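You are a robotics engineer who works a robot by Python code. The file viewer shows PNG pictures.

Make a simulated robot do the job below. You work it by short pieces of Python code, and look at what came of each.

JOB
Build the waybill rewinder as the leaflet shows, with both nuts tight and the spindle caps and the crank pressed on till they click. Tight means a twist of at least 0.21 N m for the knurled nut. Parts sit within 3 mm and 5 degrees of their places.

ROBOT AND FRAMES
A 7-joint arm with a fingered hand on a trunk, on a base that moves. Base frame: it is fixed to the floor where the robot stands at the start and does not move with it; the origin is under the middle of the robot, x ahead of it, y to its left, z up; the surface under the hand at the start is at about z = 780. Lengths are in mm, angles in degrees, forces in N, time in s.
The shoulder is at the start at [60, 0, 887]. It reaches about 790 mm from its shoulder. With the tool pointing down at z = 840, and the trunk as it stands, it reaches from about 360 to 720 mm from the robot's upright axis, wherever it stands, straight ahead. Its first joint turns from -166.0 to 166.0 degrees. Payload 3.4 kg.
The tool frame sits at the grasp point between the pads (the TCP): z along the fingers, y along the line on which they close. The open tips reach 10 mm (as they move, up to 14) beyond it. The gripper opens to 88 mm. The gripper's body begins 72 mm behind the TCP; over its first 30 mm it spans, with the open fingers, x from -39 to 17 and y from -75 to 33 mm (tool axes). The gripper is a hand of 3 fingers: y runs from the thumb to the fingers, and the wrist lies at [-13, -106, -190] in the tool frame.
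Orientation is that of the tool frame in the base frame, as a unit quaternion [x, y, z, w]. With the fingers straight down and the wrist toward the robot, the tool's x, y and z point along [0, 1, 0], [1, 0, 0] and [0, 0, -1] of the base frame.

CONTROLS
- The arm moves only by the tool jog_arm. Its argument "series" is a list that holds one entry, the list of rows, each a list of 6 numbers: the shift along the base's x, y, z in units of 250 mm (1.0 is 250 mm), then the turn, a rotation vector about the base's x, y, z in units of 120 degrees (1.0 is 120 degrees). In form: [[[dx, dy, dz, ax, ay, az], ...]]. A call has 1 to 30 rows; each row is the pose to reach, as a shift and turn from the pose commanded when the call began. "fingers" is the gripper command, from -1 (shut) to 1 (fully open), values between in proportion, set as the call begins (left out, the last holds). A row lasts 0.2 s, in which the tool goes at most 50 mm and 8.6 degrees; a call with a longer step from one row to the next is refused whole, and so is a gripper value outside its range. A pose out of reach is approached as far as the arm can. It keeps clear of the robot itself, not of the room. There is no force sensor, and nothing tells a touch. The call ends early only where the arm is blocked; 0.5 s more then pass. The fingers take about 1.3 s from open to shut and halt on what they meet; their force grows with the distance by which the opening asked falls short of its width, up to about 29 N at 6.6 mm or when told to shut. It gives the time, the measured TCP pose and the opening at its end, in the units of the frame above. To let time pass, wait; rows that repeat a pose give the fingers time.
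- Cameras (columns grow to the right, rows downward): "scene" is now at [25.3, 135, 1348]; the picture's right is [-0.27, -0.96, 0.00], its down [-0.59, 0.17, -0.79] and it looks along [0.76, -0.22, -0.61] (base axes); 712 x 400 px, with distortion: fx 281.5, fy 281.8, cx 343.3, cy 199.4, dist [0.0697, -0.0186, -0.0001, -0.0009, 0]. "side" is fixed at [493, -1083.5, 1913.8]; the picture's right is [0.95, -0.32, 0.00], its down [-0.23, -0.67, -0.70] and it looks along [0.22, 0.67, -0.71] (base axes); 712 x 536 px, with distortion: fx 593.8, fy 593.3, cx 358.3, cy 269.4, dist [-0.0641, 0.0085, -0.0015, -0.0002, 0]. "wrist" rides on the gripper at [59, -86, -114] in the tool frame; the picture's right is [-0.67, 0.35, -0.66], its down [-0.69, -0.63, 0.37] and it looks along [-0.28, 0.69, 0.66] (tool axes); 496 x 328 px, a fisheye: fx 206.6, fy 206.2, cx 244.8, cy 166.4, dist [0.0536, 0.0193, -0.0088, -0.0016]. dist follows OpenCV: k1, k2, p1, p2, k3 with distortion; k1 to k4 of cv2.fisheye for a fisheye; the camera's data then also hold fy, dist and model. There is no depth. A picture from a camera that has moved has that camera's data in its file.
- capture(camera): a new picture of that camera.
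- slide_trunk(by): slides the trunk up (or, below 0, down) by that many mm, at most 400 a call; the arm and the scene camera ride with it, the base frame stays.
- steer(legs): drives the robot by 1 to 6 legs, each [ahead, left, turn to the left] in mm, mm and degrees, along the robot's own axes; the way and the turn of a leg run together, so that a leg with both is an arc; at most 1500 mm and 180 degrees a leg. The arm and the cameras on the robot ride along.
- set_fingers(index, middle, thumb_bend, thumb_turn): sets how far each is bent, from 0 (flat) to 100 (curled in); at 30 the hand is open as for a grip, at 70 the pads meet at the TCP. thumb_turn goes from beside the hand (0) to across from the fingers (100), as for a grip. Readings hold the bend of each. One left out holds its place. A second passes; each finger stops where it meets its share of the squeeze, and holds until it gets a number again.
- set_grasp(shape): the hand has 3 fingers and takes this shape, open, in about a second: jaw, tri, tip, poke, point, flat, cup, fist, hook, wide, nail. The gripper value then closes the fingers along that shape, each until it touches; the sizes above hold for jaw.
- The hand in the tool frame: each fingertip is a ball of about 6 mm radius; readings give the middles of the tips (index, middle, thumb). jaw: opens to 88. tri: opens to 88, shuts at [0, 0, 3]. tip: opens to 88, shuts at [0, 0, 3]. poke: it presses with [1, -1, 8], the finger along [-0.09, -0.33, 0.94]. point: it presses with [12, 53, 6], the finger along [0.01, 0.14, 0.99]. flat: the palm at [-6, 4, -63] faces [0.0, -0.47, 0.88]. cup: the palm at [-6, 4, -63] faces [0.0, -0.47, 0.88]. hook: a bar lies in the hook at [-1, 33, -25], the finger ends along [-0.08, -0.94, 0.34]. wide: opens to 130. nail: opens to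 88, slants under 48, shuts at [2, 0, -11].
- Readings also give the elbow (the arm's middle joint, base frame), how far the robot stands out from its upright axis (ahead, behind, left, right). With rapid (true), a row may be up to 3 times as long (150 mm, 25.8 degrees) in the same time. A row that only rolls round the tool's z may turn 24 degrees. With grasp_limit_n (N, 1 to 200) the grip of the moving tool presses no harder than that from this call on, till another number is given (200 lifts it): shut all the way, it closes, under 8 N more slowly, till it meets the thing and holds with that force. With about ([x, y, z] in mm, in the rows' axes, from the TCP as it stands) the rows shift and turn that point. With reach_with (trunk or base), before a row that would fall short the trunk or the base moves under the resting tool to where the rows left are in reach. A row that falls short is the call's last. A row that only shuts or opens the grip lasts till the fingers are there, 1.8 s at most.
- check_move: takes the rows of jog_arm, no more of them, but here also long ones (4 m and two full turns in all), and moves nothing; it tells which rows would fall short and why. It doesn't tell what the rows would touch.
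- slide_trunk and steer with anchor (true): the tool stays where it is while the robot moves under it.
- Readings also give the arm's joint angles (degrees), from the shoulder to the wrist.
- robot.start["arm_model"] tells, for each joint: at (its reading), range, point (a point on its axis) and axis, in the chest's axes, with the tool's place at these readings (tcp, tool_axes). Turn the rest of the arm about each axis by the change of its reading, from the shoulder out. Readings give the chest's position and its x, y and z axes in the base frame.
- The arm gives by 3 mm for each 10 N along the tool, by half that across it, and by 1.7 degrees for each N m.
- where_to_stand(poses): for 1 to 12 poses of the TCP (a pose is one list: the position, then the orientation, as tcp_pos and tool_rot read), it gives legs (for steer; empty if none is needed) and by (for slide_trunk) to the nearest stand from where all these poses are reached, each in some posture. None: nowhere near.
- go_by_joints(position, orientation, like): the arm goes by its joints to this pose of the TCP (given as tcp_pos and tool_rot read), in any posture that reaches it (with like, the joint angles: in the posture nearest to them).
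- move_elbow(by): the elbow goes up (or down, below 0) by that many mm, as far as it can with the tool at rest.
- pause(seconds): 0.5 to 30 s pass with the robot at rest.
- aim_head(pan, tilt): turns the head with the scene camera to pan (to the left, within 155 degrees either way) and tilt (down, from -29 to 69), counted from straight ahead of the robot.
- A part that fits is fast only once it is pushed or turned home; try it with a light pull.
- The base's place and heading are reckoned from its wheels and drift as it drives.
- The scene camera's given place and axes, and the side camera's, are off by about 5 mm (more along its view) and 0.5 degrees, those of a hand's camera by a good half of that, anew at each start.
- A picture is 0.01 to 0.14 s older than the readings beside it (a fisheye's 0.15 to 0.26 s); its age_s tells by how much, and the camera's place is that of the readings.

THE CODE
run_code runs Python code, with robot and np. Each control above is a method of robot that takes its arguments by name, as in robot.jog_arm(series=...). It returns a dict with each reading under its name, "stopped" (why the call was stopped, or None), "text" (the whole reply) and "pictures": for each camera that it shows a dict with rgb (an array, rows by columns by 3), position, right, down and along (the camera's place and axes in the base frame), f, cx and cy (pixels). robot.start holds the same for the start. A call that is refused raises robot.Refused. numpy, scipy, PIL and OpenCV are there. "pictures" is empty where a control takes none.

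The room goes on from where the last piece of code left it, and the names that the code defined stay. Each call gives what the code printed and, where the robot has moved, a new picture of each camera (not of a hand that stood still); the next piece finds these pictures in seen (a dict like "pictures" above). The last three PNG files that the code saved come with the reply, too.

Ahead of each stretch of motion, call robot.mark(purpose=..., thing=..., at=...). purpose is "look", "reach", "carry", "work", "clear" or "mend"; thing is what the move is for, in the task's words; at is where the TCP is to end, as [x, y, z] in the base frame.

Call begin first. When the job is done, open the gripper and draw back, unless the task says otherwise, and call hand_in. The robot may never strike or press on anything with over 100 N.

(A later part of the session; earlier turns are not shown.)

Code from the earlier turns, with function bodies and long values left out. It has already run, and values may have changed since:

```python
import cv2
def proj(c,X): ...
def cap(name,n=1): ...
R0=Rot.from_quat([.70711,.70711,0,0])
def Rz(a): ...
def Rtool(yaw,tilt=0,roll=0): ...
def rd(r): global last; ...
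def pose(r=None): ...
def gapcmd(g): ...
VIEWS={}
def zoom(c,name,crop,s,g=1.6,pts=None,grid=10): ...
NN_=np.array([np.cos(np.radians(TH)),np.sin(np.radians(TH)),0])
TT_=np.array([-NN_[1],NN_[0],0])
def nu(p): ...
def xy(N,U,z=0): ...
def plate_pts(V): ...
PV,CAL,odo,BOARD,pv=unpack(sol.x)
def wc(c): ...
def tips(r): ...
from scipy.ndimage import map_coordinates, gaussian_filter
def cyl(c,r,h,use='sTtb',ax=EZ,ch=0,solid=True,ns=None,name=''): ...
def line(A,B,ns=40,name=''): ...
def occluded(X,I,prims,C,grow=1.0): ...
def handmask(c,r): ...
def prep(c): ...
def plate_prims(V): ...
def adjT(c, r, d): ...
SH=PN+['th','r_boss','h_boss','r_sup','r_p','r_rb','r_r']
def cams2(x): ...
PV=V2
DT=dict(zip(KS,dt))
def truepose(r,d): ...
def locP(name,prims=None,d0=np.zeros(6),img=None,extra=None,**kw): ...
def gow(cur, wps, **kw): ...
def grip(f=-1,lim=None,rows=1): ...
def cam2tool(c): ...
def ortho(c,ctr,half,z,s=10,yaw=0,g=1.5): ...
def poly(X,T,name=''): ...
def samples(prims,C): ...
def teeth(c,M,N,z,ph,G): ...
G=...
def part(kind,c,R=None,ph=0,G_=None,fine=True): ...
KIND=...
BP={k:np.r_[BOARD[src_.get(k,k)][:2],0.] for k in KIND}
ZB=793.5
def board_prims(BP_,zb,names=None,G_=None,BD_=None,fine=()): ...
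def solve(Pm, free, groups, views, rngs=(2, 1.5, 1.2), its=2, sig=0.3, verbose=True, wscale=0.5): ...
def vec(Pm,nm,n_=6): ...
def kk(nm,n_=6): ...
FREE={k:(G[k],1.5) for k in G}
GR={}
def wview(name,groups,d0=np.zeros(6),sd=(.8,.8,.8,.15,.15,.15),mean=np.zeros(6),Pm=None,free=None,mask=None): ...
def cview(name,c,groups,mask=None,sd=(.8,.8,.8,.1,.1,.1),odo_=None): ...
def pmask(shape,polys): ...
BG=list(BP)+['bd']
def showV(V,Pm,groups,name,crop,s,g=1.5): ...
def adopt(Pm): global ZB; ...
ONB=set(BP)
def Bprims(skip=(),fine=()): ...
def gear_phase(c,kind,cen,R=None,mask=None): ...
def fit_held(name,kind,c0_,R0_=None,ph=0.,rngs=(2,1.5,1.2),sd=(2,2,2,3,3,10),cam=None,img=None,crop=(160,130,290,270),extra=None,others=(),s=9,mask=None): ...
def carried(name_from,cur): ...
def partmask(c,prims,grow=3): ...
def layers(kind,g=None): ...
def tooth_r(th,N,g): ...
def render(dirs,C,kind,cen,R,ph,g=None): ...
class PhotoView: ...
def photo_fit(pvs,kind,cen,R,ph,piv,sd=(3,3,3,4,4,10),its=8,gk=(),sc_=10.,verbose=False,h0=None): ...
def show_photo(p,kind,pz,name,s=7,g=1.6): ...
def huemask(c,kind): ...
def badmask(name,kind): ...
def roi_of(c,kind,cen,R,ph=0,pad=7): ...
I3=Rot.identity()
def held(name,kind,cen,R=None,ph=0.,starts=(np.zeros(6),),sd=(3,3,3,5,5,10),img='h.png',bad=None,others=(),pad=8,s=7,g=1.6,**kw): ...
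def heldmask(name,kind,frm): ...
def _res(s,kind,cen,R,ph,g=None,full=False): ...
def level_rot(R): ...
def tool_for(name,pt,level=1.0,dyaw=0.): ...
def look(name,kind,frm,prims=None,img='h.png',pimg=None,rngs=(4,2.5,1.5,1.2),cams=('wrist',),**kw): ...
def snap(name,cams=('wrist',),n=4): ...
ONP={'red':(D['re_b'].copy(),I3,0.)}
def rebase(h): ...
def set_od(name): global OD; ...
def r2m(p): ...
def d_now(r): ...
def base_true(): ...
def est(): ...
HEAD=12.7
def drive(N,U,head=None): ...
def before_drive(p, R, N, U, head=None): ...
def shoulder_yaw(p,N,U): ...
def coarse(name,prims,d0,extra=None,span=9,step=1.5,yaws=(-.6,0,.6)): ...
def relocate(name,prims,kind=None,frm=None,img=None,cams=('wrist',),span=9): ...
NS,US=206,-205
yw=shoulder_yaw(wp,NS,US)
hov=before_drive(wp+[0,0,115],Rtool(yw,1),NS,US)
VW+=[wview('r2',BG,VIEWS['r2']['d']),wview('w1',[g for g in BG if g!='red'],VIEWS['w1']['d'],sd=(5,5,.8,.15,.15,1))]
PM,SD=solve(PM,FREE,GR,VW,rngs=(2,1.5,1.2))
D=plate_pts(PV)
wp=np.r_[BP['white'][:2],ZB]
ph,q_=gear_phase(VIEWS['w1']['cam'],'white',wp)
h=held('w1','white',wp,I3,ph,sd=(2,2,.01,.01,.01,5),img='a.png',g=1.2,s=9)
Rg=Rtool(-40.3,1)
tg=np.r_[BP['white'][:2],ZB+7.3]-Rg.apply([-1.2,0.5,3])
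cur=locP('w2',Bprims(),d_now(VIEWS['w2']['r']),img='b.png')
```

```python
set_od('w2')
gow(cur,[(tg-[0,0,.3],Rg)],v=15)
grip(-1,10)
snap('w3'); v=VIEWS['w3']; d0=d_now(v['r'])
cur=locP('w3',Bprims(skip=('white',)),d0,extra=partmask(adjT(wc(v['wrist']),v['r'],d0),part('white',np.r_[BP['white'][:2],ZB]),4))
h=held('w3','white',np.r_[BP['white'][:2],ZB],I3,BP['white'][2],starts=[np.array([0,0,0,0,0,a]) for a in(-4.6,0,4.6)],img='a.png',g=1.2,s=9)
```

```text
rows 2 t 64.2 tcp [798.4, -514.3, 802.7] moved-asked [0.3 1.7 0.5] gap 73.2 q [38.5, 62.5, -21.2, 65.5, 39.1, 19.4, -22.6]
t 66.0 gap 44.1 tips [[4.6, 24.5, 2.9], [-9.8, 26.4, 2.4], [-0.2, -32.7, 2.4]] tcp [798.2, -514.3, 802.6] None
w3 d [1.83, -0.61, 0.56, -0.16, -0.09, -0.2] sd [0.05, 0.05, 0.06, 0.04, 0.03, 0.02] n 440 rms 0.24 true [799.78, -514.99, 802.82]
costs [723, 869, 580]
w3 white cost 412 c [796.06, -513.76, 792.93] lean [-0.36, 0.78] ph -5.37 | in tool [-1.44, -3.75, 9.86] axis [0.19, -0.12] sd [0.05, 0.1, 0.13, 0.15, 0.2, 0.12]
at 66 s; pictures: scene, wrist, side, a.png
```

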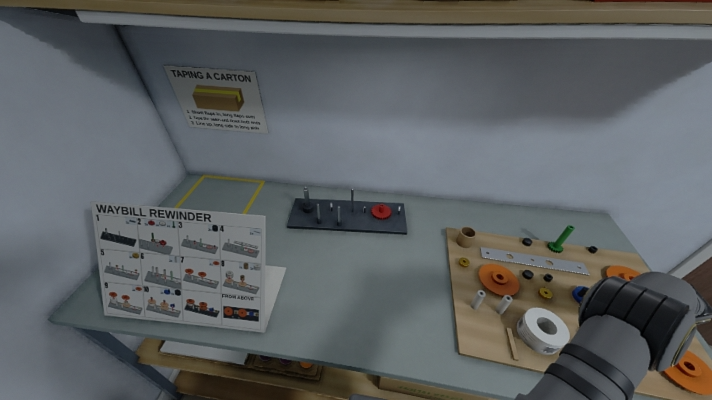

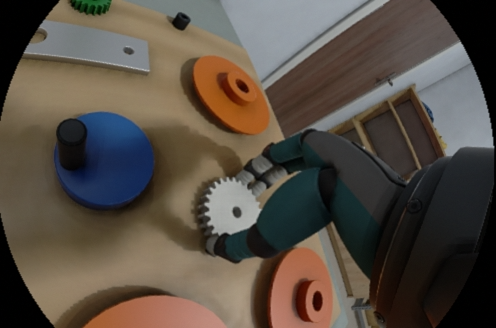

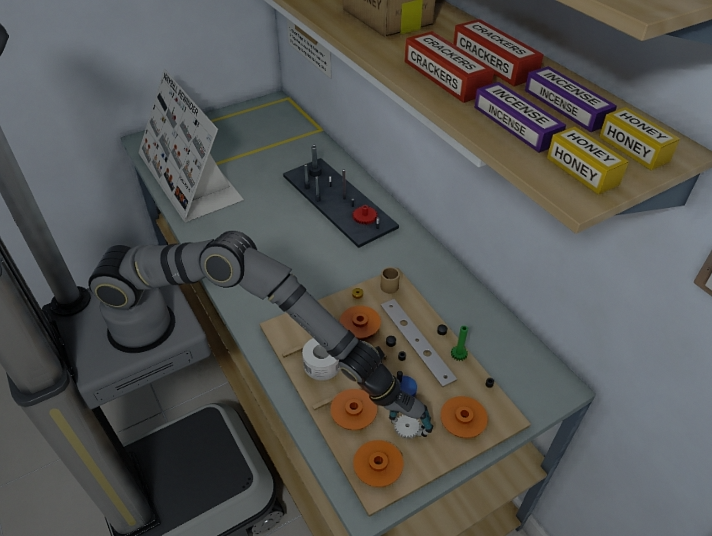

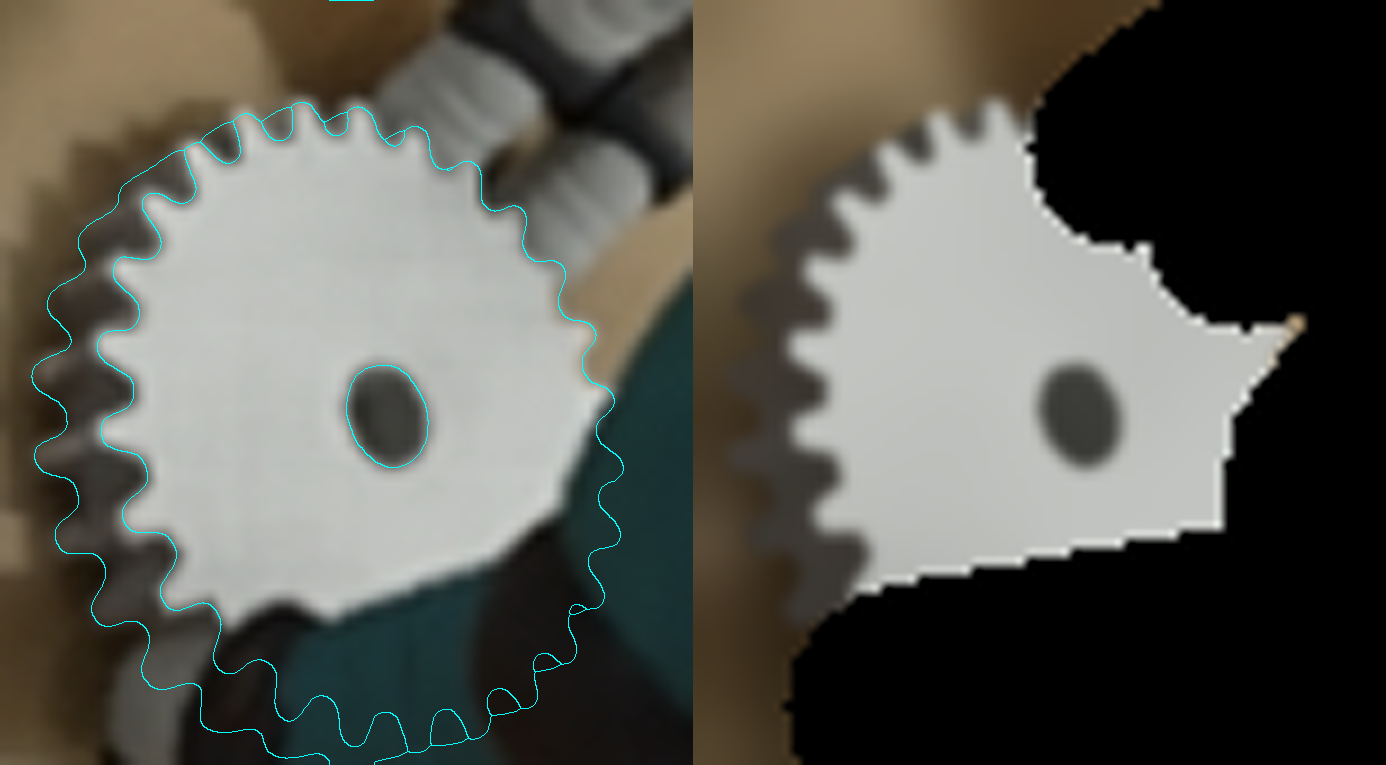

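```python
ONB.discard('white'); set_od('w3')
def Pprims(skip=()):
    L=plate_prims(PV)
    for k,h_ in ONP.items():
        if k not in skip: L+=part(KIND[k],*h_)
    return L
def mesh_phase(N1,c1,ph1,N2,c2):
    al=np.degrees(np.arctan2(c2[1]-c1[1],c2[0]-c1[0])); p1=360/N1; off=(ph1-al+p1/2)%p1-p1/2
    return al+180-off*N1/N2+180/N2
NS,US=214,-15
robot.mark(purpose='carry',thing='white gear',at=list(D['id_b']+[0,0,10]))
hov=before_drive(D['id_t']+[0,0,55]-28*NN_-25*TT_,Rtool(14,1),NS,US); print(nu(hov[0]))
gow(cur,[(cur[0]+[0,0,85],None),(xy(800,-430,925),Rtool(-12,1)),hov],blend=60,v=230)
drive(NS,US)
cur=relocate('w4',Pprims(),'white','w3',img='a.png',cams=('wrist','side'))
h=held('w4','white',*carried('w3',cur),img='b.png',g=1.2)
```

```text
[ 908.1 -201.8  875.7]
rows 17 t 70.6 tcp [928.5, 1.5, 874.5] moved-asked [-0.1 -2.  -1. ] gap 41.5 q [-5.1, 57.8, -13.9, 57.5, 24.9, 28.9, -17.2]
drove [9.1, 186.9] 0.0 -> nu [209.6  -9.7] 12.7 t 72.6 None
w4 d [1.71, -3.54, -0.87, 0.04, -0.1, -0.12] sd [0.1, 0.09, 0.12, 0.04, 0.06, 0.03] n 316 rms 0.12 true [895.44, 186.62, 874.75]
  drift [-2.61, -2.59, -1.42, -0.01, -0.1, 0.09]
  base [206.4 -12.8] 12.78
w4 white cost 363 c [892.67, 184.37, 865.73] lean [-0.53, -1.07] ph -5.17 | in tool [-1.53, -3.42, 8.95] axis [-0.82, 0.5] sd [0.13, 0.05, 0.14, 0.19, 0.2, 0.13]
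at 73 s; pictures: scene, wrist, side, a.png, b.png
```

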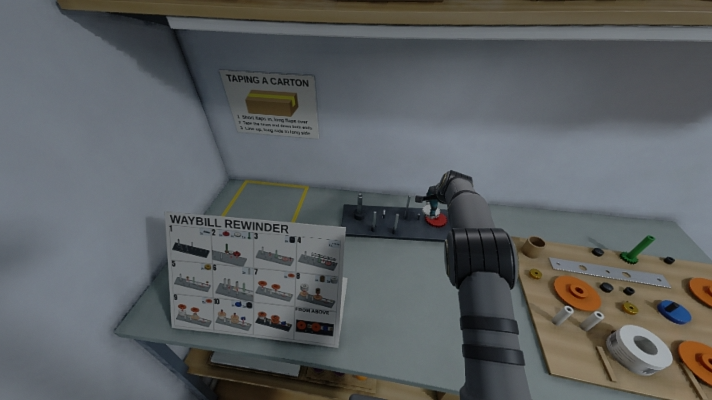

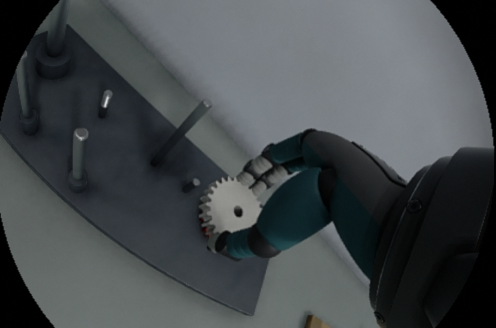

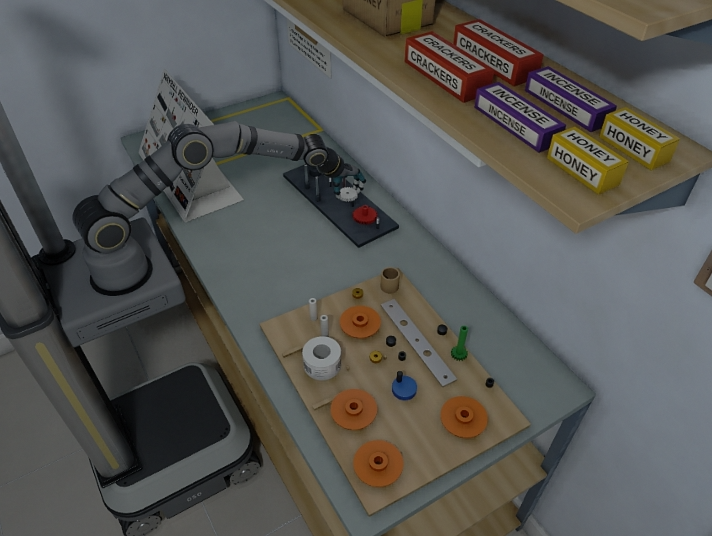

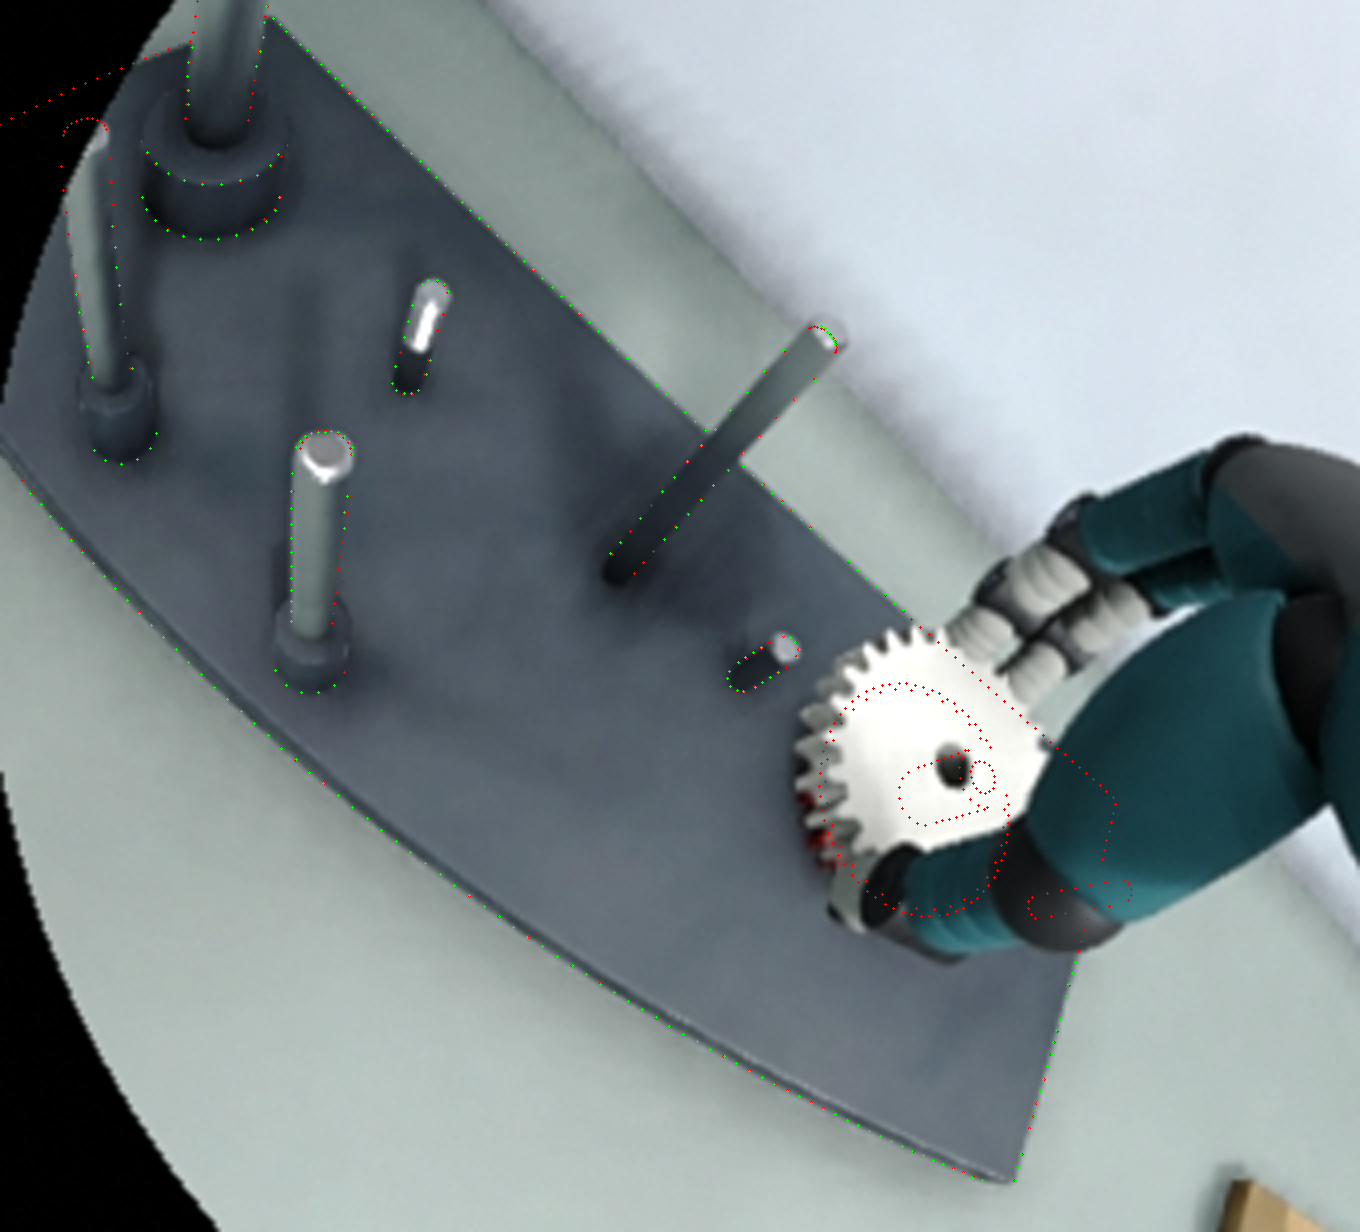

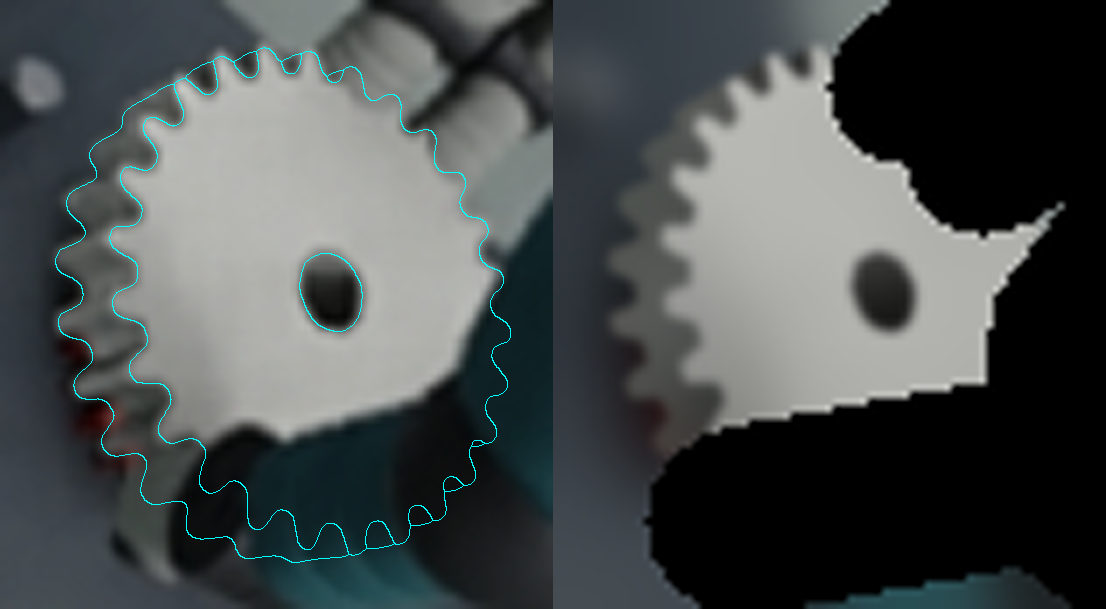

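```python
print(last['robot x, y, heading'],nu(np.r_[last['robot x, y, heading'][:2],0]),nu(np.array(last['chest position'])))
r=rd(robot.steer(legs=[[7.5,0,0]])); print(r['robot x, y, heading'],r['stopped'])
cur=relocate('w5',Pprims(),'white','w4',cams=('wrist','side'))
h=held('w5','white',*carried('w4',cur),img=None)
want=mesh_phase(34,D['re_b'],ONP['red'][2],26,D['id_b']); phw=rebase(h)[2]; pw=360/26
dy=(want-phw+pw/2)%pw-pw/2; print('dyaw',dy)
tg=tool_for('w5',D['id_t']+[0,0,4],dyaw=dy); print(nu(tg[0]),np.degrees((tg[1]*R0.inv()).as_rotvec()))
gow(cur,[(tg[0]+[0,0,12]-3*NN_-2*TT_,tg[1]),(tg[0],tg[1],25)],v=90)
cur=look('w6','white','w5',Pprims(),g=1.2); set_od('w6')
print('tool err',cur[0]-tg[0],'bore-pin',np.round(VIEWS['w6']['held'][0]-D['id_t'],2).tolist(),'phase err',(rebase(VIEWS['w6']['held'])[2]-want+pw/2)%pw-pw/2)
```

```text
[202.8, 35.1, 12.9] [205.6 -10.3   0. ] [ 211.5  -11.2 1047.8]
[216.1, 32.4, 13.0] None
w5 d [1.94, -3.42, -1.24, 0.06, 0.02, -0.09] sd [0.09, 0.09, 0.11, 0.04, 0.06, 0.03] n 308 rms 0.14 true [905.14, 188.03, 874.03]
  drift [0.22, 0.14, -0.38, 0.01, 0.02, 0.02]
  base [219.1 -18.5] 12.91
w5 white cost 408 c [902.39, 185.57, 864.93] lean [-0.57, -1.25] ph -4.58 | in tool [-1.75, -3.45, 9.03] axis [-0.9, 0.3] sd [0.11, 0.05, 0.12, 0.21, 0.23, 0.15]
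dyaw -6.112603994108216
[948.4  11.7 833.8] [-0.9 -0.4  7.9]
rows 7 t 75.4 tcp [920.9, 224.3, 835.5] moved-asked [ 1.2 -0.2  0.2] gap 42.9 q [-10.8, 72.5, -23.4, 39.6, 22.0, 33.6, 0.9]
w6 d [2.5, -3.51, -0.31, -0.04, -0.37, -0.07] sd [0.06, 0.07, 0.09, 0.03, 0.05, 0.04] n 249 rms 0.29 true [921.79, 220.58, 834.87]
w6 white cost 301 c [919.52, 218.42, 825.31] lean [-1.28, 1.28] ph -4.95 | in tool [-1.64, -2.68, 9.56] axis [0.36, -0.34] sd [0.1, 0.06, 0.12, 0.21, 0.19, 0.13]
tool err [-0.8  0.6  1.1] bore-pin [0.02, 0.83, 4.56] phase err -0.18593754497303294
at 75 s; pictures: scene, wrist, side, h.png
```

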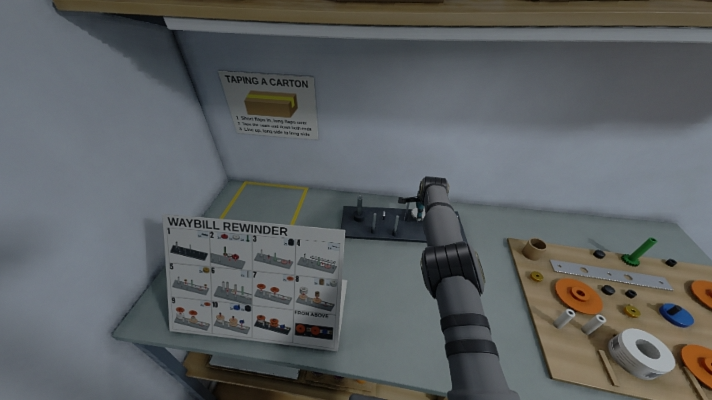

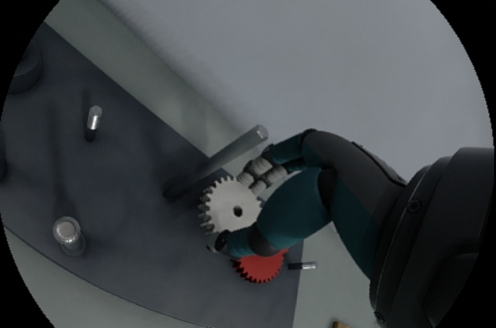

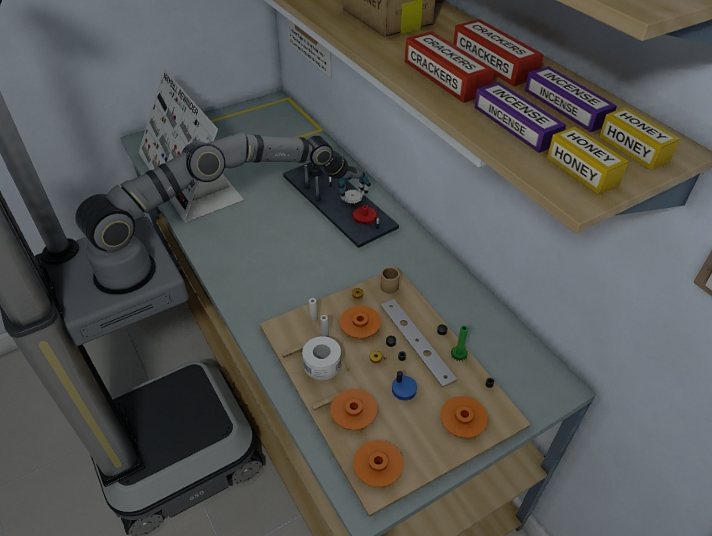

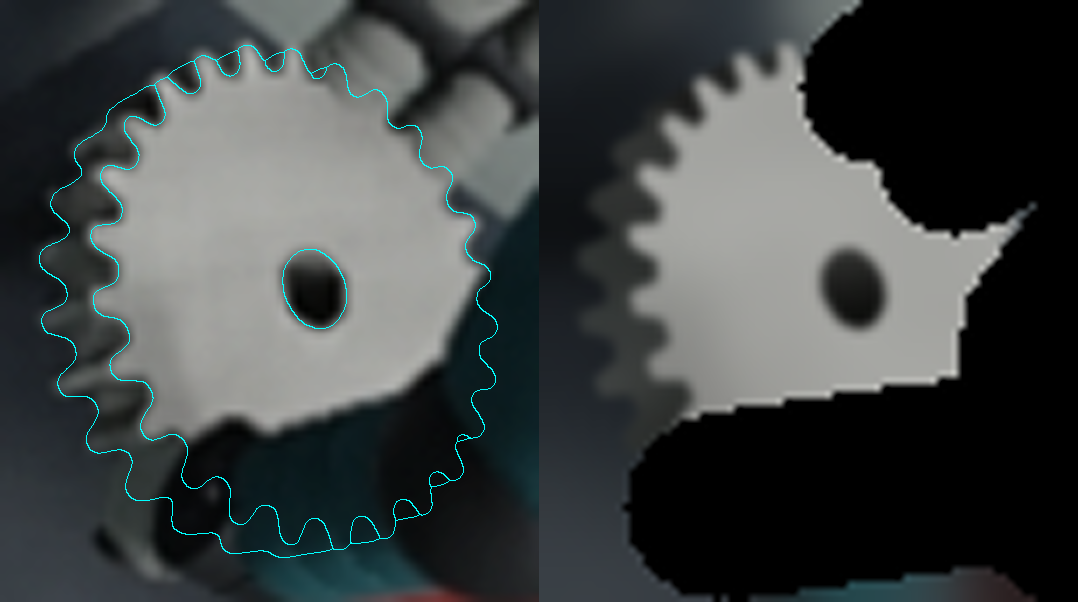

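```python
def thumbmask(name):
    v=VIEWS[name]; c=wc(v['wrist']); m=np.zeros((328,496),np.uint8)
    cv2.fillPoly(m,[np.int32([(285,135),(308,124),(360,136),(410,172),(450,143),(496,140),(496,328),(364,328),(362,276),(334,240),(328,226),(300,238),(268,258),(250,245),(252,222),(256,214),(262,200),(274,186),(290,170)])],1)
    uv=proj(c,tips(v['r'])); cv2.line(m,tuple(np.int32(uv[2]+[2,0.5])),(268,235),1,26); return m
def base_true():
    b=last['robot x, y, heading']; ch=last['chest position']; ax=last['chest axes']; p=r2m([.8*ch[0]+.2*b[0],.8*ch[1]+.2*b[1],0]); return p,np.degrees(np.arctan2(ax[0][1],ax[0][0]))+OD[1][5]
print(base_true(),nu(base_true()[0]))
cur=look('w7','white','w6',plate_prims(PV),pimg='a.png',g=1.2,bad=thumbmask('w6'))
print('bore-pin',np.round(VIEWS['w7']['held'][0]-D['id_t'],2).tolist(),'phase err',(rebase(VIEWS['w7']['held'])[2]-want+pw/2)%pw-pw/2)
zoom(cap('side',3),'c.png',(180,320,290,510),6,2.6)
```

```text
(array([218.4,  34.1,  -0.3]), np.float64(12.970658355103796)) [220.6 -14.7  -0.3]
w7 d [2.45, -3.34, -0.24, -0.02, -0.45, -0.02] sd [0.07, 0.08, 0.1, 0.03, 0.05, 0.05] n 209 rms 0.28 true [921.74, 220.75, 834.94]
w7 white cost 738 c [919.36, 218.56, 825.33] lean [-1.06, 1.21] ph -5.21 | in tool [-1.65, -2.81, 9.61] axis [0.26, -0.04] sd [0.1, 0.05, 0.11, 0.19, 0.16, 0.11]
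bore-pin [-0.14, 0.97, 4.58] phase err -0.3928426979663051
at 75 s; pictures: a.png, h.png, c.png
```

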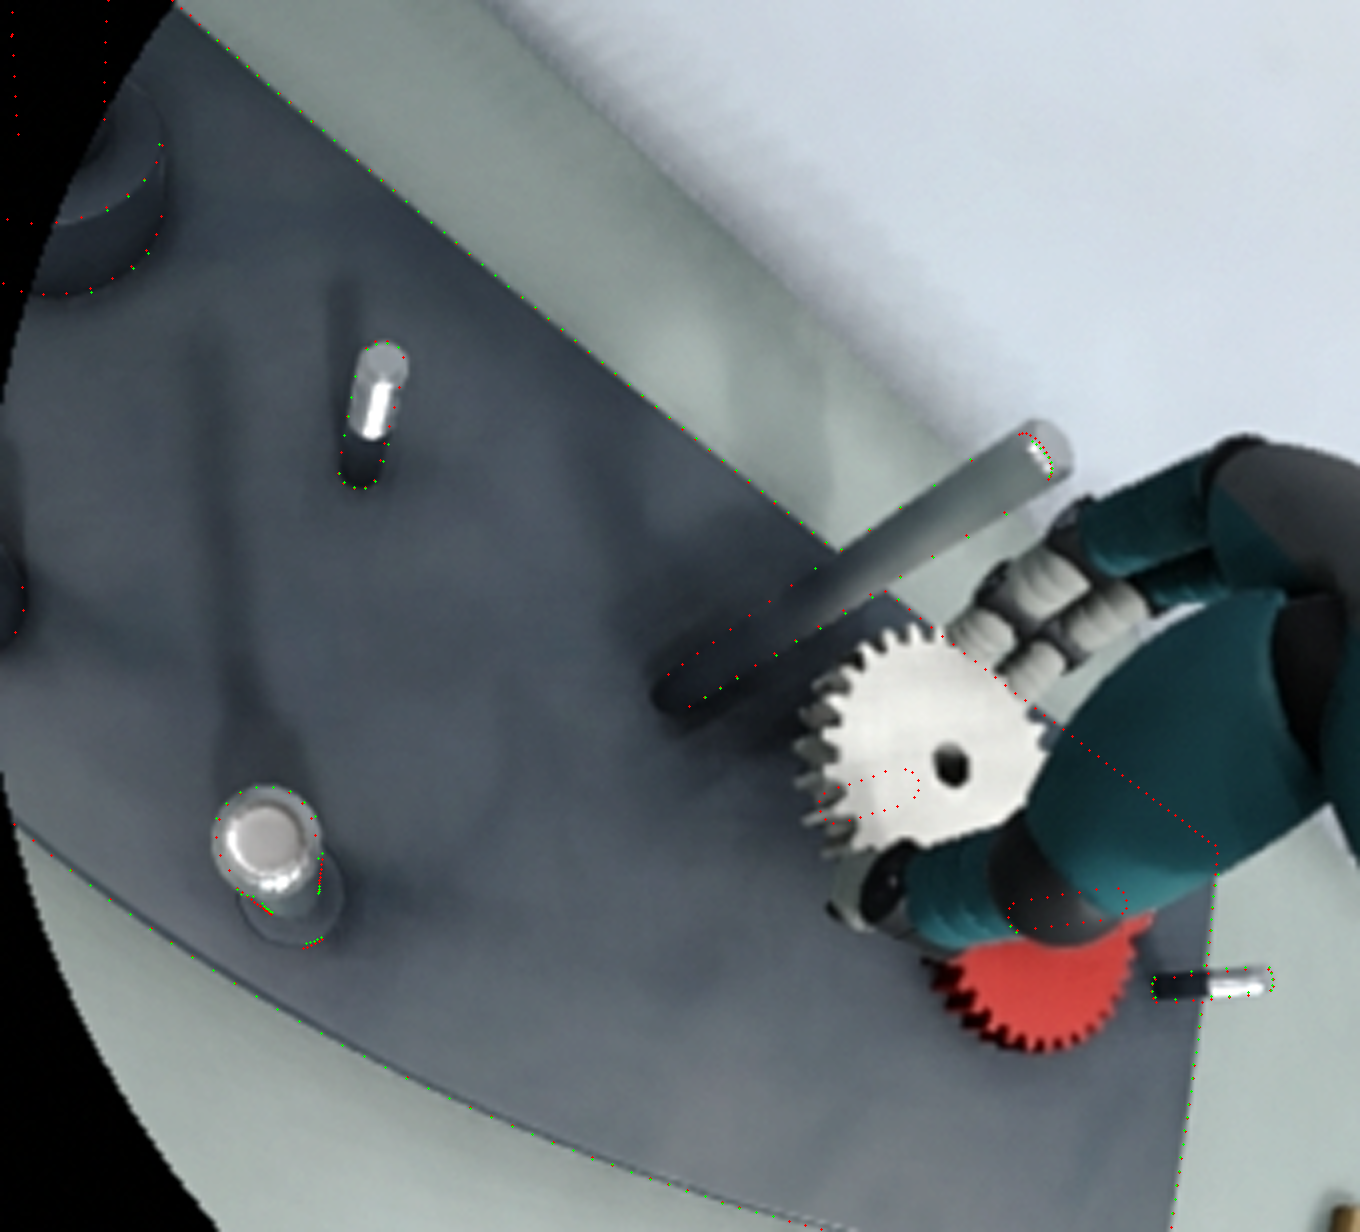

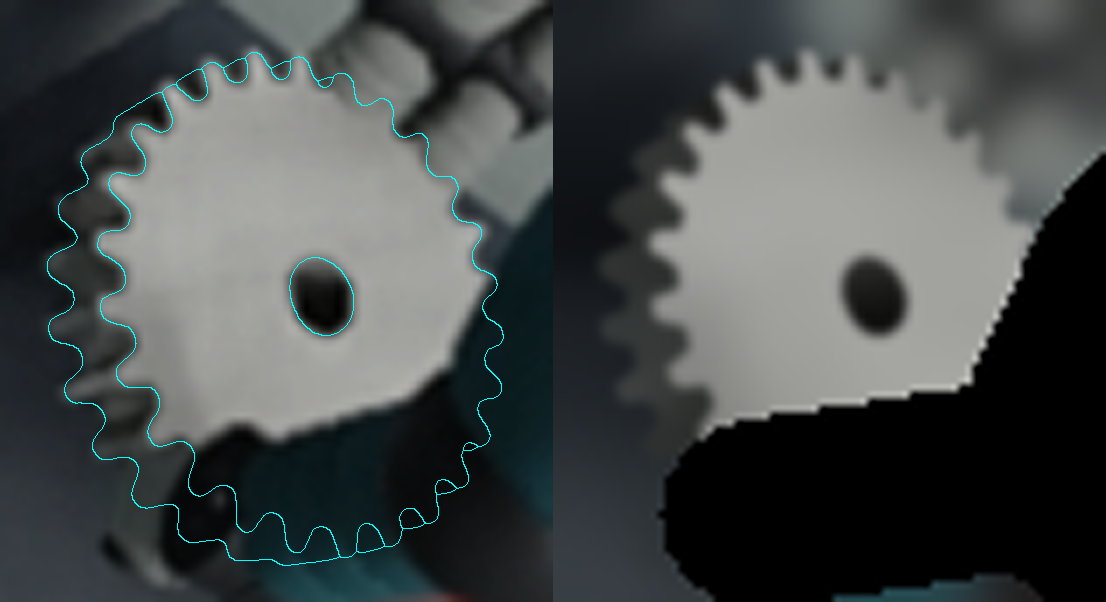

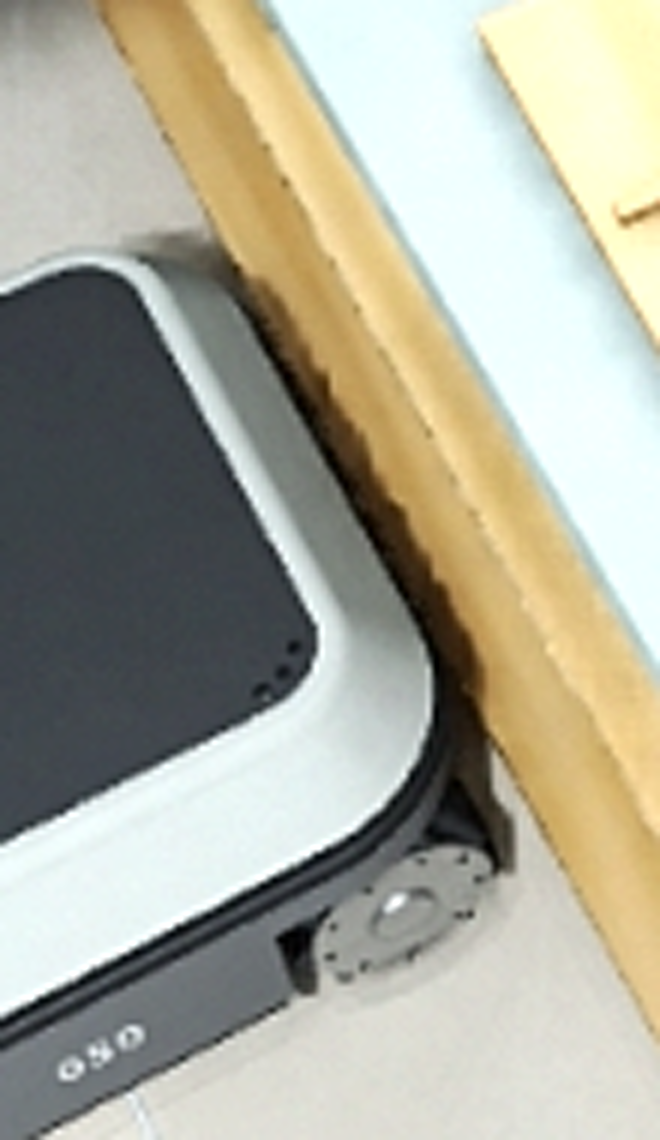

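```python
_samples1=samples
def samples(prims,C):
    out=[]
    for p in prims:
        if p['k']=='edge':
            d=(C-p['A'])@p['nrm']; dz=C[2]-p['A'][2]; th,ch=p['th'],p['ch']
            if d>0: off=np.array([0,0,-th])
            elif -d<dz: off=np.array([0,0,-ch])
            else: off=-ch*p['nrm']
            out.append(line(p['A']+off,p['B']+off,p['ns']))
        else: out.append(p)
    return _samples1(out,C)
def plate_prims(V):
    Q=Rz(V['yaw']).as_matrix(); o=np.array([V['x'],V['y'],V['z']]); f=lambda a,b,h:o+Q@np.array([b,a,h])
    E=lambda A,B,nr,ns,name:dict(k='edge',A=A,B=B,nrm=Q@np.array(nr,float),ns=ns,th=V['th'],ch=.7,name=name)
    L=[E(f(V['aL'],V['bB'],0),f(V['aR'],V['bB'],0),[1,0,0],100,'back'),E(f(V['aL'],V['bF'],0),f(V['aL'],V['bB'],0),[0,1,0],35,'left'),E(f(V['aR'],V['bF'],0),f(V['aR'],V['bB'],0),[0,-1,0],35,'right'),
       E(f(V['aL'],V['bF'],0),f(V['aR'],V['bF'],0),[-1,0,0],100,'front')]
    L+=[cyl(f(V['a_sup'],0,0),V['r_boss'],V['h_boss'],'b',ns=12,name='boss'),cyl(f(V['a_sup'],0,V['h_boss']),V['r_sup'],V['h_sh']-V['h_boss'],'s',ns=16,name='sup'),cyl(f(V['a_sup'],0,V['h_sh']),V['r_p'],V['h_sup']-V['h_sh'],'',ch=1,ns=6,name='suptip')]
    for k in 'AB':
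        L+=[cyl(f(V['a_r'+k],V['b_r'+k],0),V['r_rb'],V['h_rb'],'b',ns=6,name='rb'+k),cyl(f(V['a_r'+k],V['b_r'+k],V['h_rb']),V['r_r'],V['h_r']-V['h_rb'],'sT',ch=1,ns=12,name='r'+k)]
    L+=[cyl(f(0,0,0),V['r_p'],V['h_lo'],'s',ch=1,ns=14,name='lo')]
    for k,h in(('sL','h_s'),('sR','h_s'),('id','h_id'),('re','h_re')):
        L+=[cyl(f(V['a_'+k],0,0),V['r_p'],V[h],'sTb',ch=1,ns=5,name=k)]
    return L
PV.update(h_lo=105.5,h_sup=105.5,bB=PV['bB']+.4,aL=PV['aL']+.4,aR=PV['aR']-.4)
P2={};F2={}
for k in PV: P2['pl_'+k]=PV[k]
for k in SH:
    if k not in('x','y','z','yaw','h_lo','h_sup'): F2['pl_'+k]=(PV[k],1.)
for k,val in(('a_id',-44),('a_re',-104)): F2['pl_'+k]=(val,.1)
for i in range(6): P2[f'calw{i}']=CAL['w'][i]
for i in range(3,6): F2[f'calw{i}']=(CAL['w'][i],.1)
V2=[]
for k in('p1','p2','p3','p4','p7','p8','r4','r5b','r7','r9','w4','w7'):
    v=VIEWS[k]; d0=v.get('d',DT.get(k)); ex=None
    c=adjT(wc(v['wrist']),v['r'],d0)
    if k[0] in'rw': ex=partmask(c,part('red' if k[0]=='r' else 'white',*v['held']),4)
    if k[0]=='w': ex=ex|partmask(c,part('red',*ONP['red']),3)
    V2.append(wview(k,['plate'],d0,sd=(3,3,.9,.12,.12,.3),mean=np.r_[d0[:2],0,0,0,d0[5]],Pm=P2,free=F2,mask=ex))
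P2,S2_=solve(P2,F2,GR,V2,rngs=(2,1.5,1.2,1.2),its=3)
print({k:(round(float(P2['pl_'+k]),2),round(float(S2_.get('pl_'+k,0)),2)) for k in SH}); print(vec(P2,'calw').round(2).tolist())
for V in V2: print(V['name'],np.round(vec(P2,V['name']+'_d'),2).tolist())
showV(V2[-1],P2,GR,'a.png',(0,20,340,328),4,1.7); showV(V2[5],P2,GR,'b.png',(0,20,340,328),4,1.7);
```

```text
Traceback (most recent call last):
  File "code50", line 41, in <module>
    P2,S2_=solve(P2,F2,GR,V2,rngs=(2,1.5,1.2,1.2),its=3)
           ~~~~~^^^^^^^^^^^^^^^^^^^^^^^^^^^^^^^^^^^^^^^^
  File "code31", line 6, in solve
    GP={g:groups[g][0](Pm) for g in groups}
          ~~~~~~~~~~~~^^^^
  File "code31", line 42, in <lambda>
    GR[k]=((lambda Pm,k=k:part(KIND[k],[Pm[k+'_0'],Pm[k+'_1'],Pm['zb']],None,Pm[k+'_2'],Pm,fine=False)),kk(k+'_',3 if k in('crank','bridge') else 2)+['zb']+GK[KIND[k]])
                                        ~~^^^^^^^^
KeyError: 'red_0'
at 75 s; pictures: none, as the robot has not moved
```

```python
GRP={'plate':GR['plate']}
P2,S2_=solve(P2,F2,GRP,V2,rngs=(2,1.5,1.2,1.2),its=3)
print({k:(round(float(P2['pl_'+k]),2),round(float(S2_.get('pl_'+k,0)),2)) for k in SH}); print(vec(P2,'calw').round(2).tolist())
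for V in V2: print(V['name'],np.round(vec(P2,V['name']+'_d'),2).tolist())
showV(V2[-1],P2,GRP,'a.png',(0,20,340,328),4,1.7); showV(V2[5],P2,GRP,'b.png',(0,20,340,328),4,1.7);
```

```text
views [('p1', 406, 0.13), ('p2', 415, 0.11), ('p3', 349, 0.17), ('p4', 329, 0.18), ('p7', 276, 0.12), ('p8', 158, 0.2), ('r4', 269, 0.11), ('r5b', 203, 0.12), ('r7', 185, 0.1), ('r9', 229, 0.13), ('w4', 299, 0.12), ('w7', 202, 0.16)]
{'x': (906.58, 0.0), 'y': (259.75, 0.0), 'yaw': (17.03, 0.0), 'z': (793.94, 0.0), 'a_sup': (160.51, 0.25), 'a_sL': (75.32, 0.13), 'a_id': (-44.03, 0.07), 'a_re': (-104.04, 0.09), 'a_sR': (-165.6, 0.26), 'a_rA': (110.02, 0.2), 'b_rA': (-62.42, 0.15), 'a_rB': (39.9, 0.09), 'b_rB': (-68.32, 0.13), 'h_sup': (105.5, 0.0), 'h_s': (37.1, 0.19), 'h_lo': (105.5, 0.0), 'h_id': (26.48, 0.26), 'h_re': (32.62, 0.3), 'h_r': (86.44, 0.23), 'aL': (220.15, 0.32), 'aR': (-189.67, 0.23), 'bF': (-85.45, 0.12), 'bB': (59.36, 0.14), 'th': (11.5, 0.4), 'r_boss': (20.17, 0.21), 'h_boss': (19.57, 1.0), 'r_sup': (8.43, 0.09), 'r_p': (3.86, 0.03), 'r_rb': (8.04, 0.12), 'r_r': (4.15, 0.04)}
[-0.28, -0.97, -0.37, 0.17, 0.23, 0.09]
p1 [-0.79, -0.45, 1.41, -0.07, -0.1, 0.2]
p2 [-1.06, -0.95, 0.55, -0.08, 0.07, -0.0]
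p3 [0.99, 0.6, -2.37, -0.05, -0.02, -0.0]
p4 [1.07, 0.11, -0.19, -0.04, 0.05, 0.05]
p7 [1.18, 0.41, -0.21, 0.08, -0.09, -0.11]
p8 [0.71, 0.4, -0.59, 0.12, -0.07, 0.03]
r4 [2.34, 0.8, -1.72, -0.01, 0.06, 0.0]
r5b [-0.57, 0.15, 0.07, 0.04, 0.02, 0.08]
r7 [1.6, -0.54, 0.58, 0.1, -0.0, 0.05]
r9 [0.92, -0.0, -0.69, 0.02, 0.02, -0.01]
w4 [1.57, -3.62, -0.86, -0.02, -0.03, -0.1]
w7 [1.91, -3.51, 0.19, -0.03, -0.01, -0.04]
at 75 s; pictures: a.png, b.png
```

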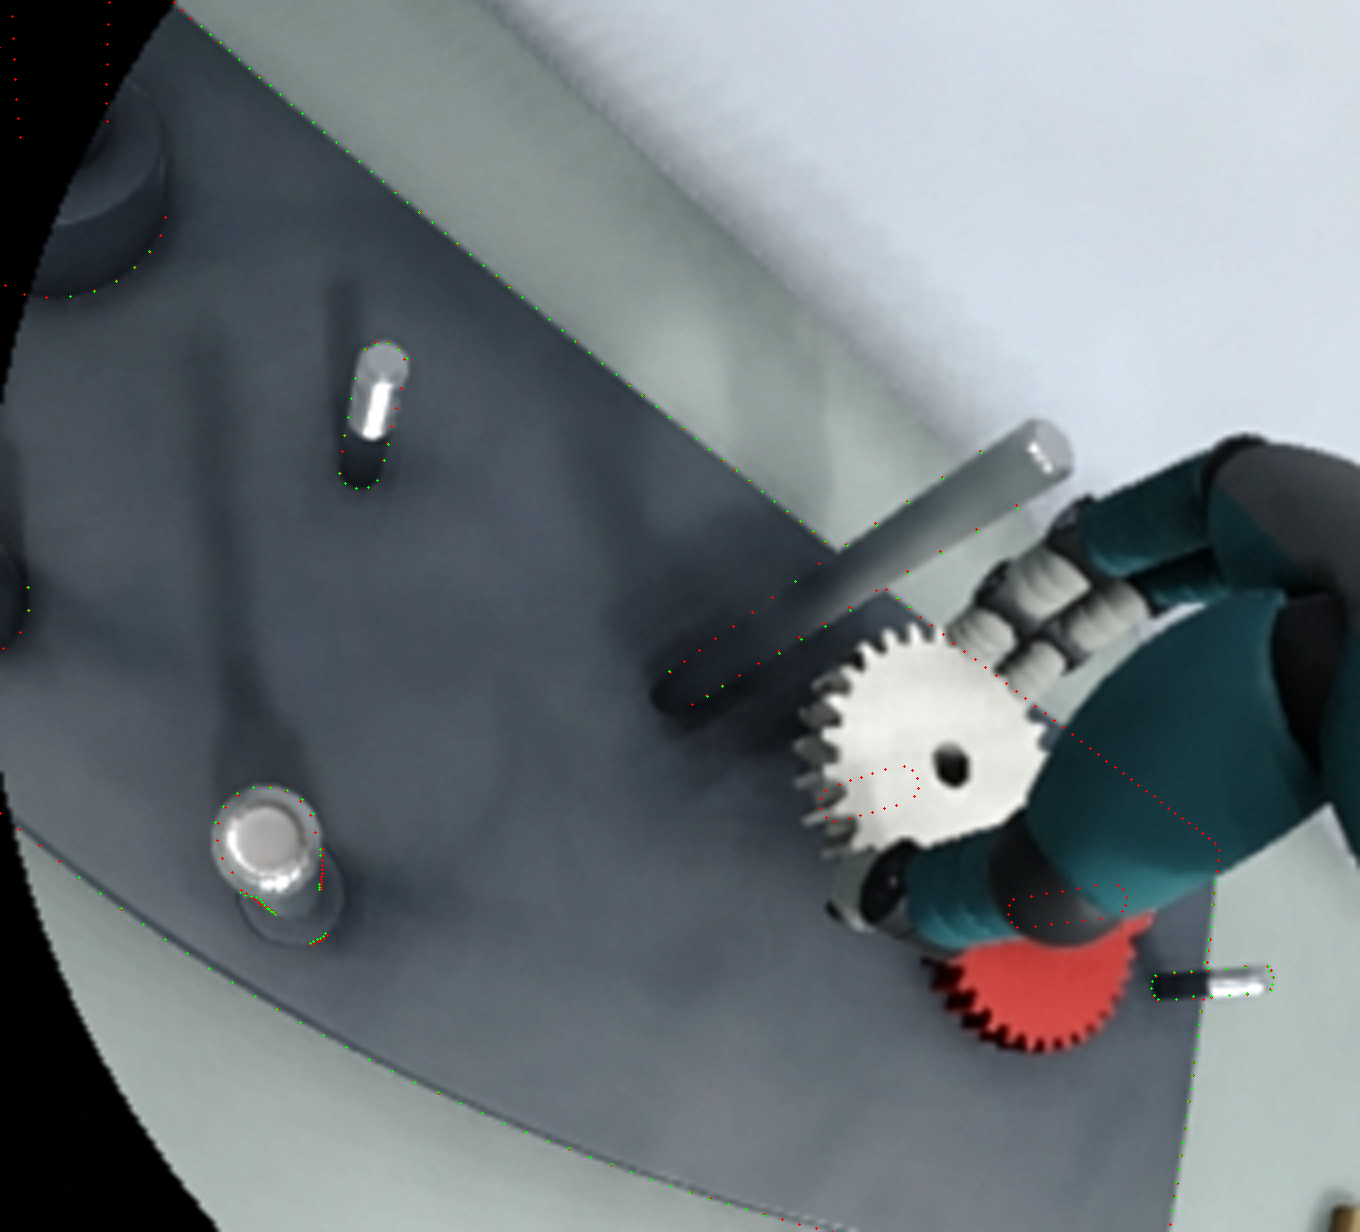

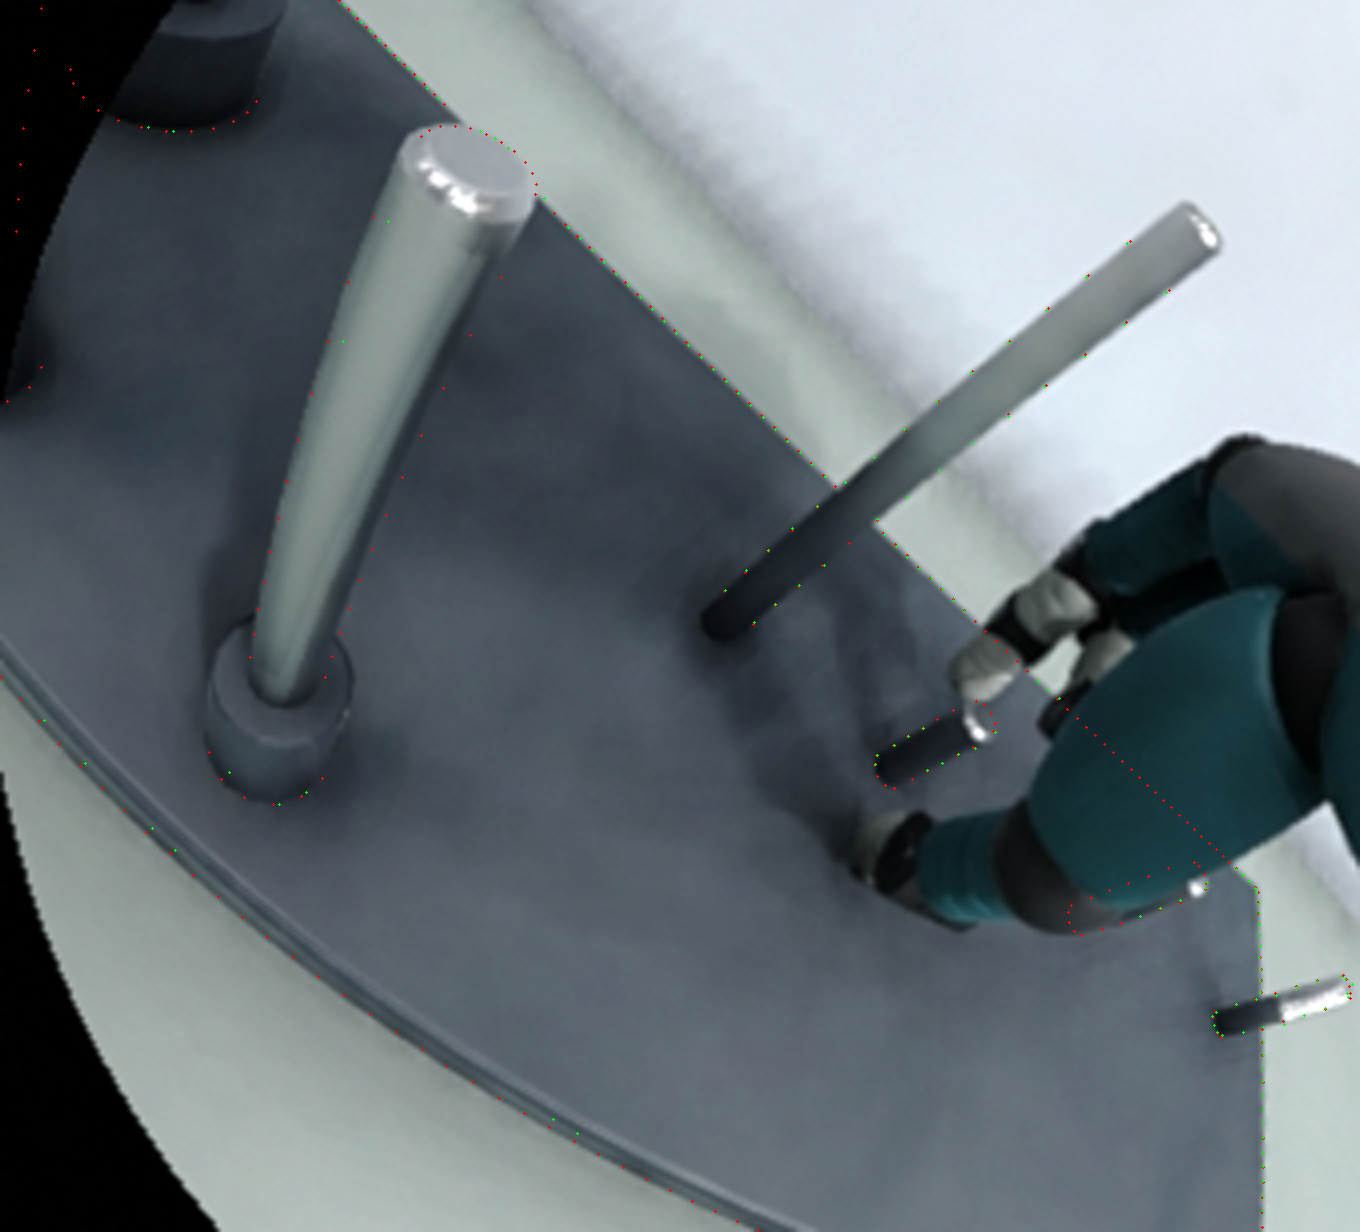

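```python
for k in SH: PV[k]=float(P2['pl_'+k])
CAL['w']=vec(P2,'calw'); D=plate_pts(PV); ONP['red']=(D['re_b']+[0,0,.7],I3,ONP['red'][2])
def placed_mask(c,skip=()):
    m=np.zeros((328,496),np.uint8)
    for k,h_ in ONP.items():
        if k not in skip: m|=partmask(c,part(KIND[k],*h_),2)
    return m
def look(name,kind,frm,prims=None,img='h.png',pimg=None,rngs=(4,2.5,1.5,1.2),cams=('wrist',),d0=None,resnap=True,tm=True,**kw):
    if resnap: snap(name,cams)
    v=VIEWS[name]; d0=d_now(v['r']) if d0 is None else d0
    c=adjT(wc(v['wrist']),v['r'],d0); ex=partmask(c,part(kind,*carried(frm,truepose(v['r'],d0))),5)
    if prims is None: ex|=placed_mask(c)
    cur=locP(name,prims,d0,extra=ex,img=pimg,rngs=rngs,prior=np.array([3,3,1.5,.12,.12,.3])); set_od(name)
    if tm and 'bad' not in kw: kw['bad']=thumbmask(name)&(1-cv2.erode(huemask(v['wrist'],kind).astype(np.uint8),np.ones((3,3),np.uint8)))
    held(name,kind,*carried(frm,cur),img=img,**kw); return cur
cur=look('w7','white','w7',resnap=False,d0=vec(P2,'w7_d'),img=None)
perr=lambda nm:(rebase(VIEWS[nm]['held'])[2]-want+pw/2)%pw-pw/2
print('bore-pin',np.round(VIEWS['w7']['held'][0]-D['id_t'],2).tolist(),perr('w7'))
tg=tool_for('w7',D['id_t']+[0,0,1.2],level=.6,dyaw=-perr('w7'))
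gow(cur,[tg],v=8,w=4)
cur=look('w8','white','w7',img=None)
print('bore-pin',np.round(VIEWS['w8']['held'][0]-D['id_t'],2).tolist(),perr('w8'))
```

```text
w7 d [1.78, -3.37, 0.21, -0.07, -0.08, -0.08] sd [0.06, 0.07, 0.1, 0.03, 0.05, 0.04] n 202 rms 0.16 true [921.07, 220.72, 835.39]
w7 white cost 706 c [918.34, 218.75, 826.04] lean [-0.47, 1.31] ph -5.2 | in tool [-1.39, -3.05, 9.35] axis [0.29, 0.18] sd [0.11, 0.04, 0.12, 0.17, 0.17, 0.12]
bore-pin [-1.14, 1.1, 5.62] -0.42925808681852473
rows 4 t 76.5 tcp [922.7, 224.1, 830.2] moved-asked [ 0.6  1.  -0.9] gap 42.9 q [-9.6, 73.5, -22.1, 38.1, 22.6, 33.9, -0.4]
w8 d [1.2, -3.99, 0.84, -0.41, -0.05, -0.41] sd [0.06, 0.07, 0.1, 0.03, 0.05, 0.04] n 196 rms 0.12 true [922.67, 219.39, 831.6]
w8 white cost 702 c [919.84, 217.52, 822.3] lean [-0.02, 0.75] ph -5.23 | in tool [-1.38, -3.09, 9.31] axis [0.32, 0.19] sd [0.11, 0.05, 0.12, 0.16, 0.15, 0.11]
bore-pin [0.36, -0.13, 1.87] -0.3284004750836438
at 76 s; pictures: scene, wrist, side
```

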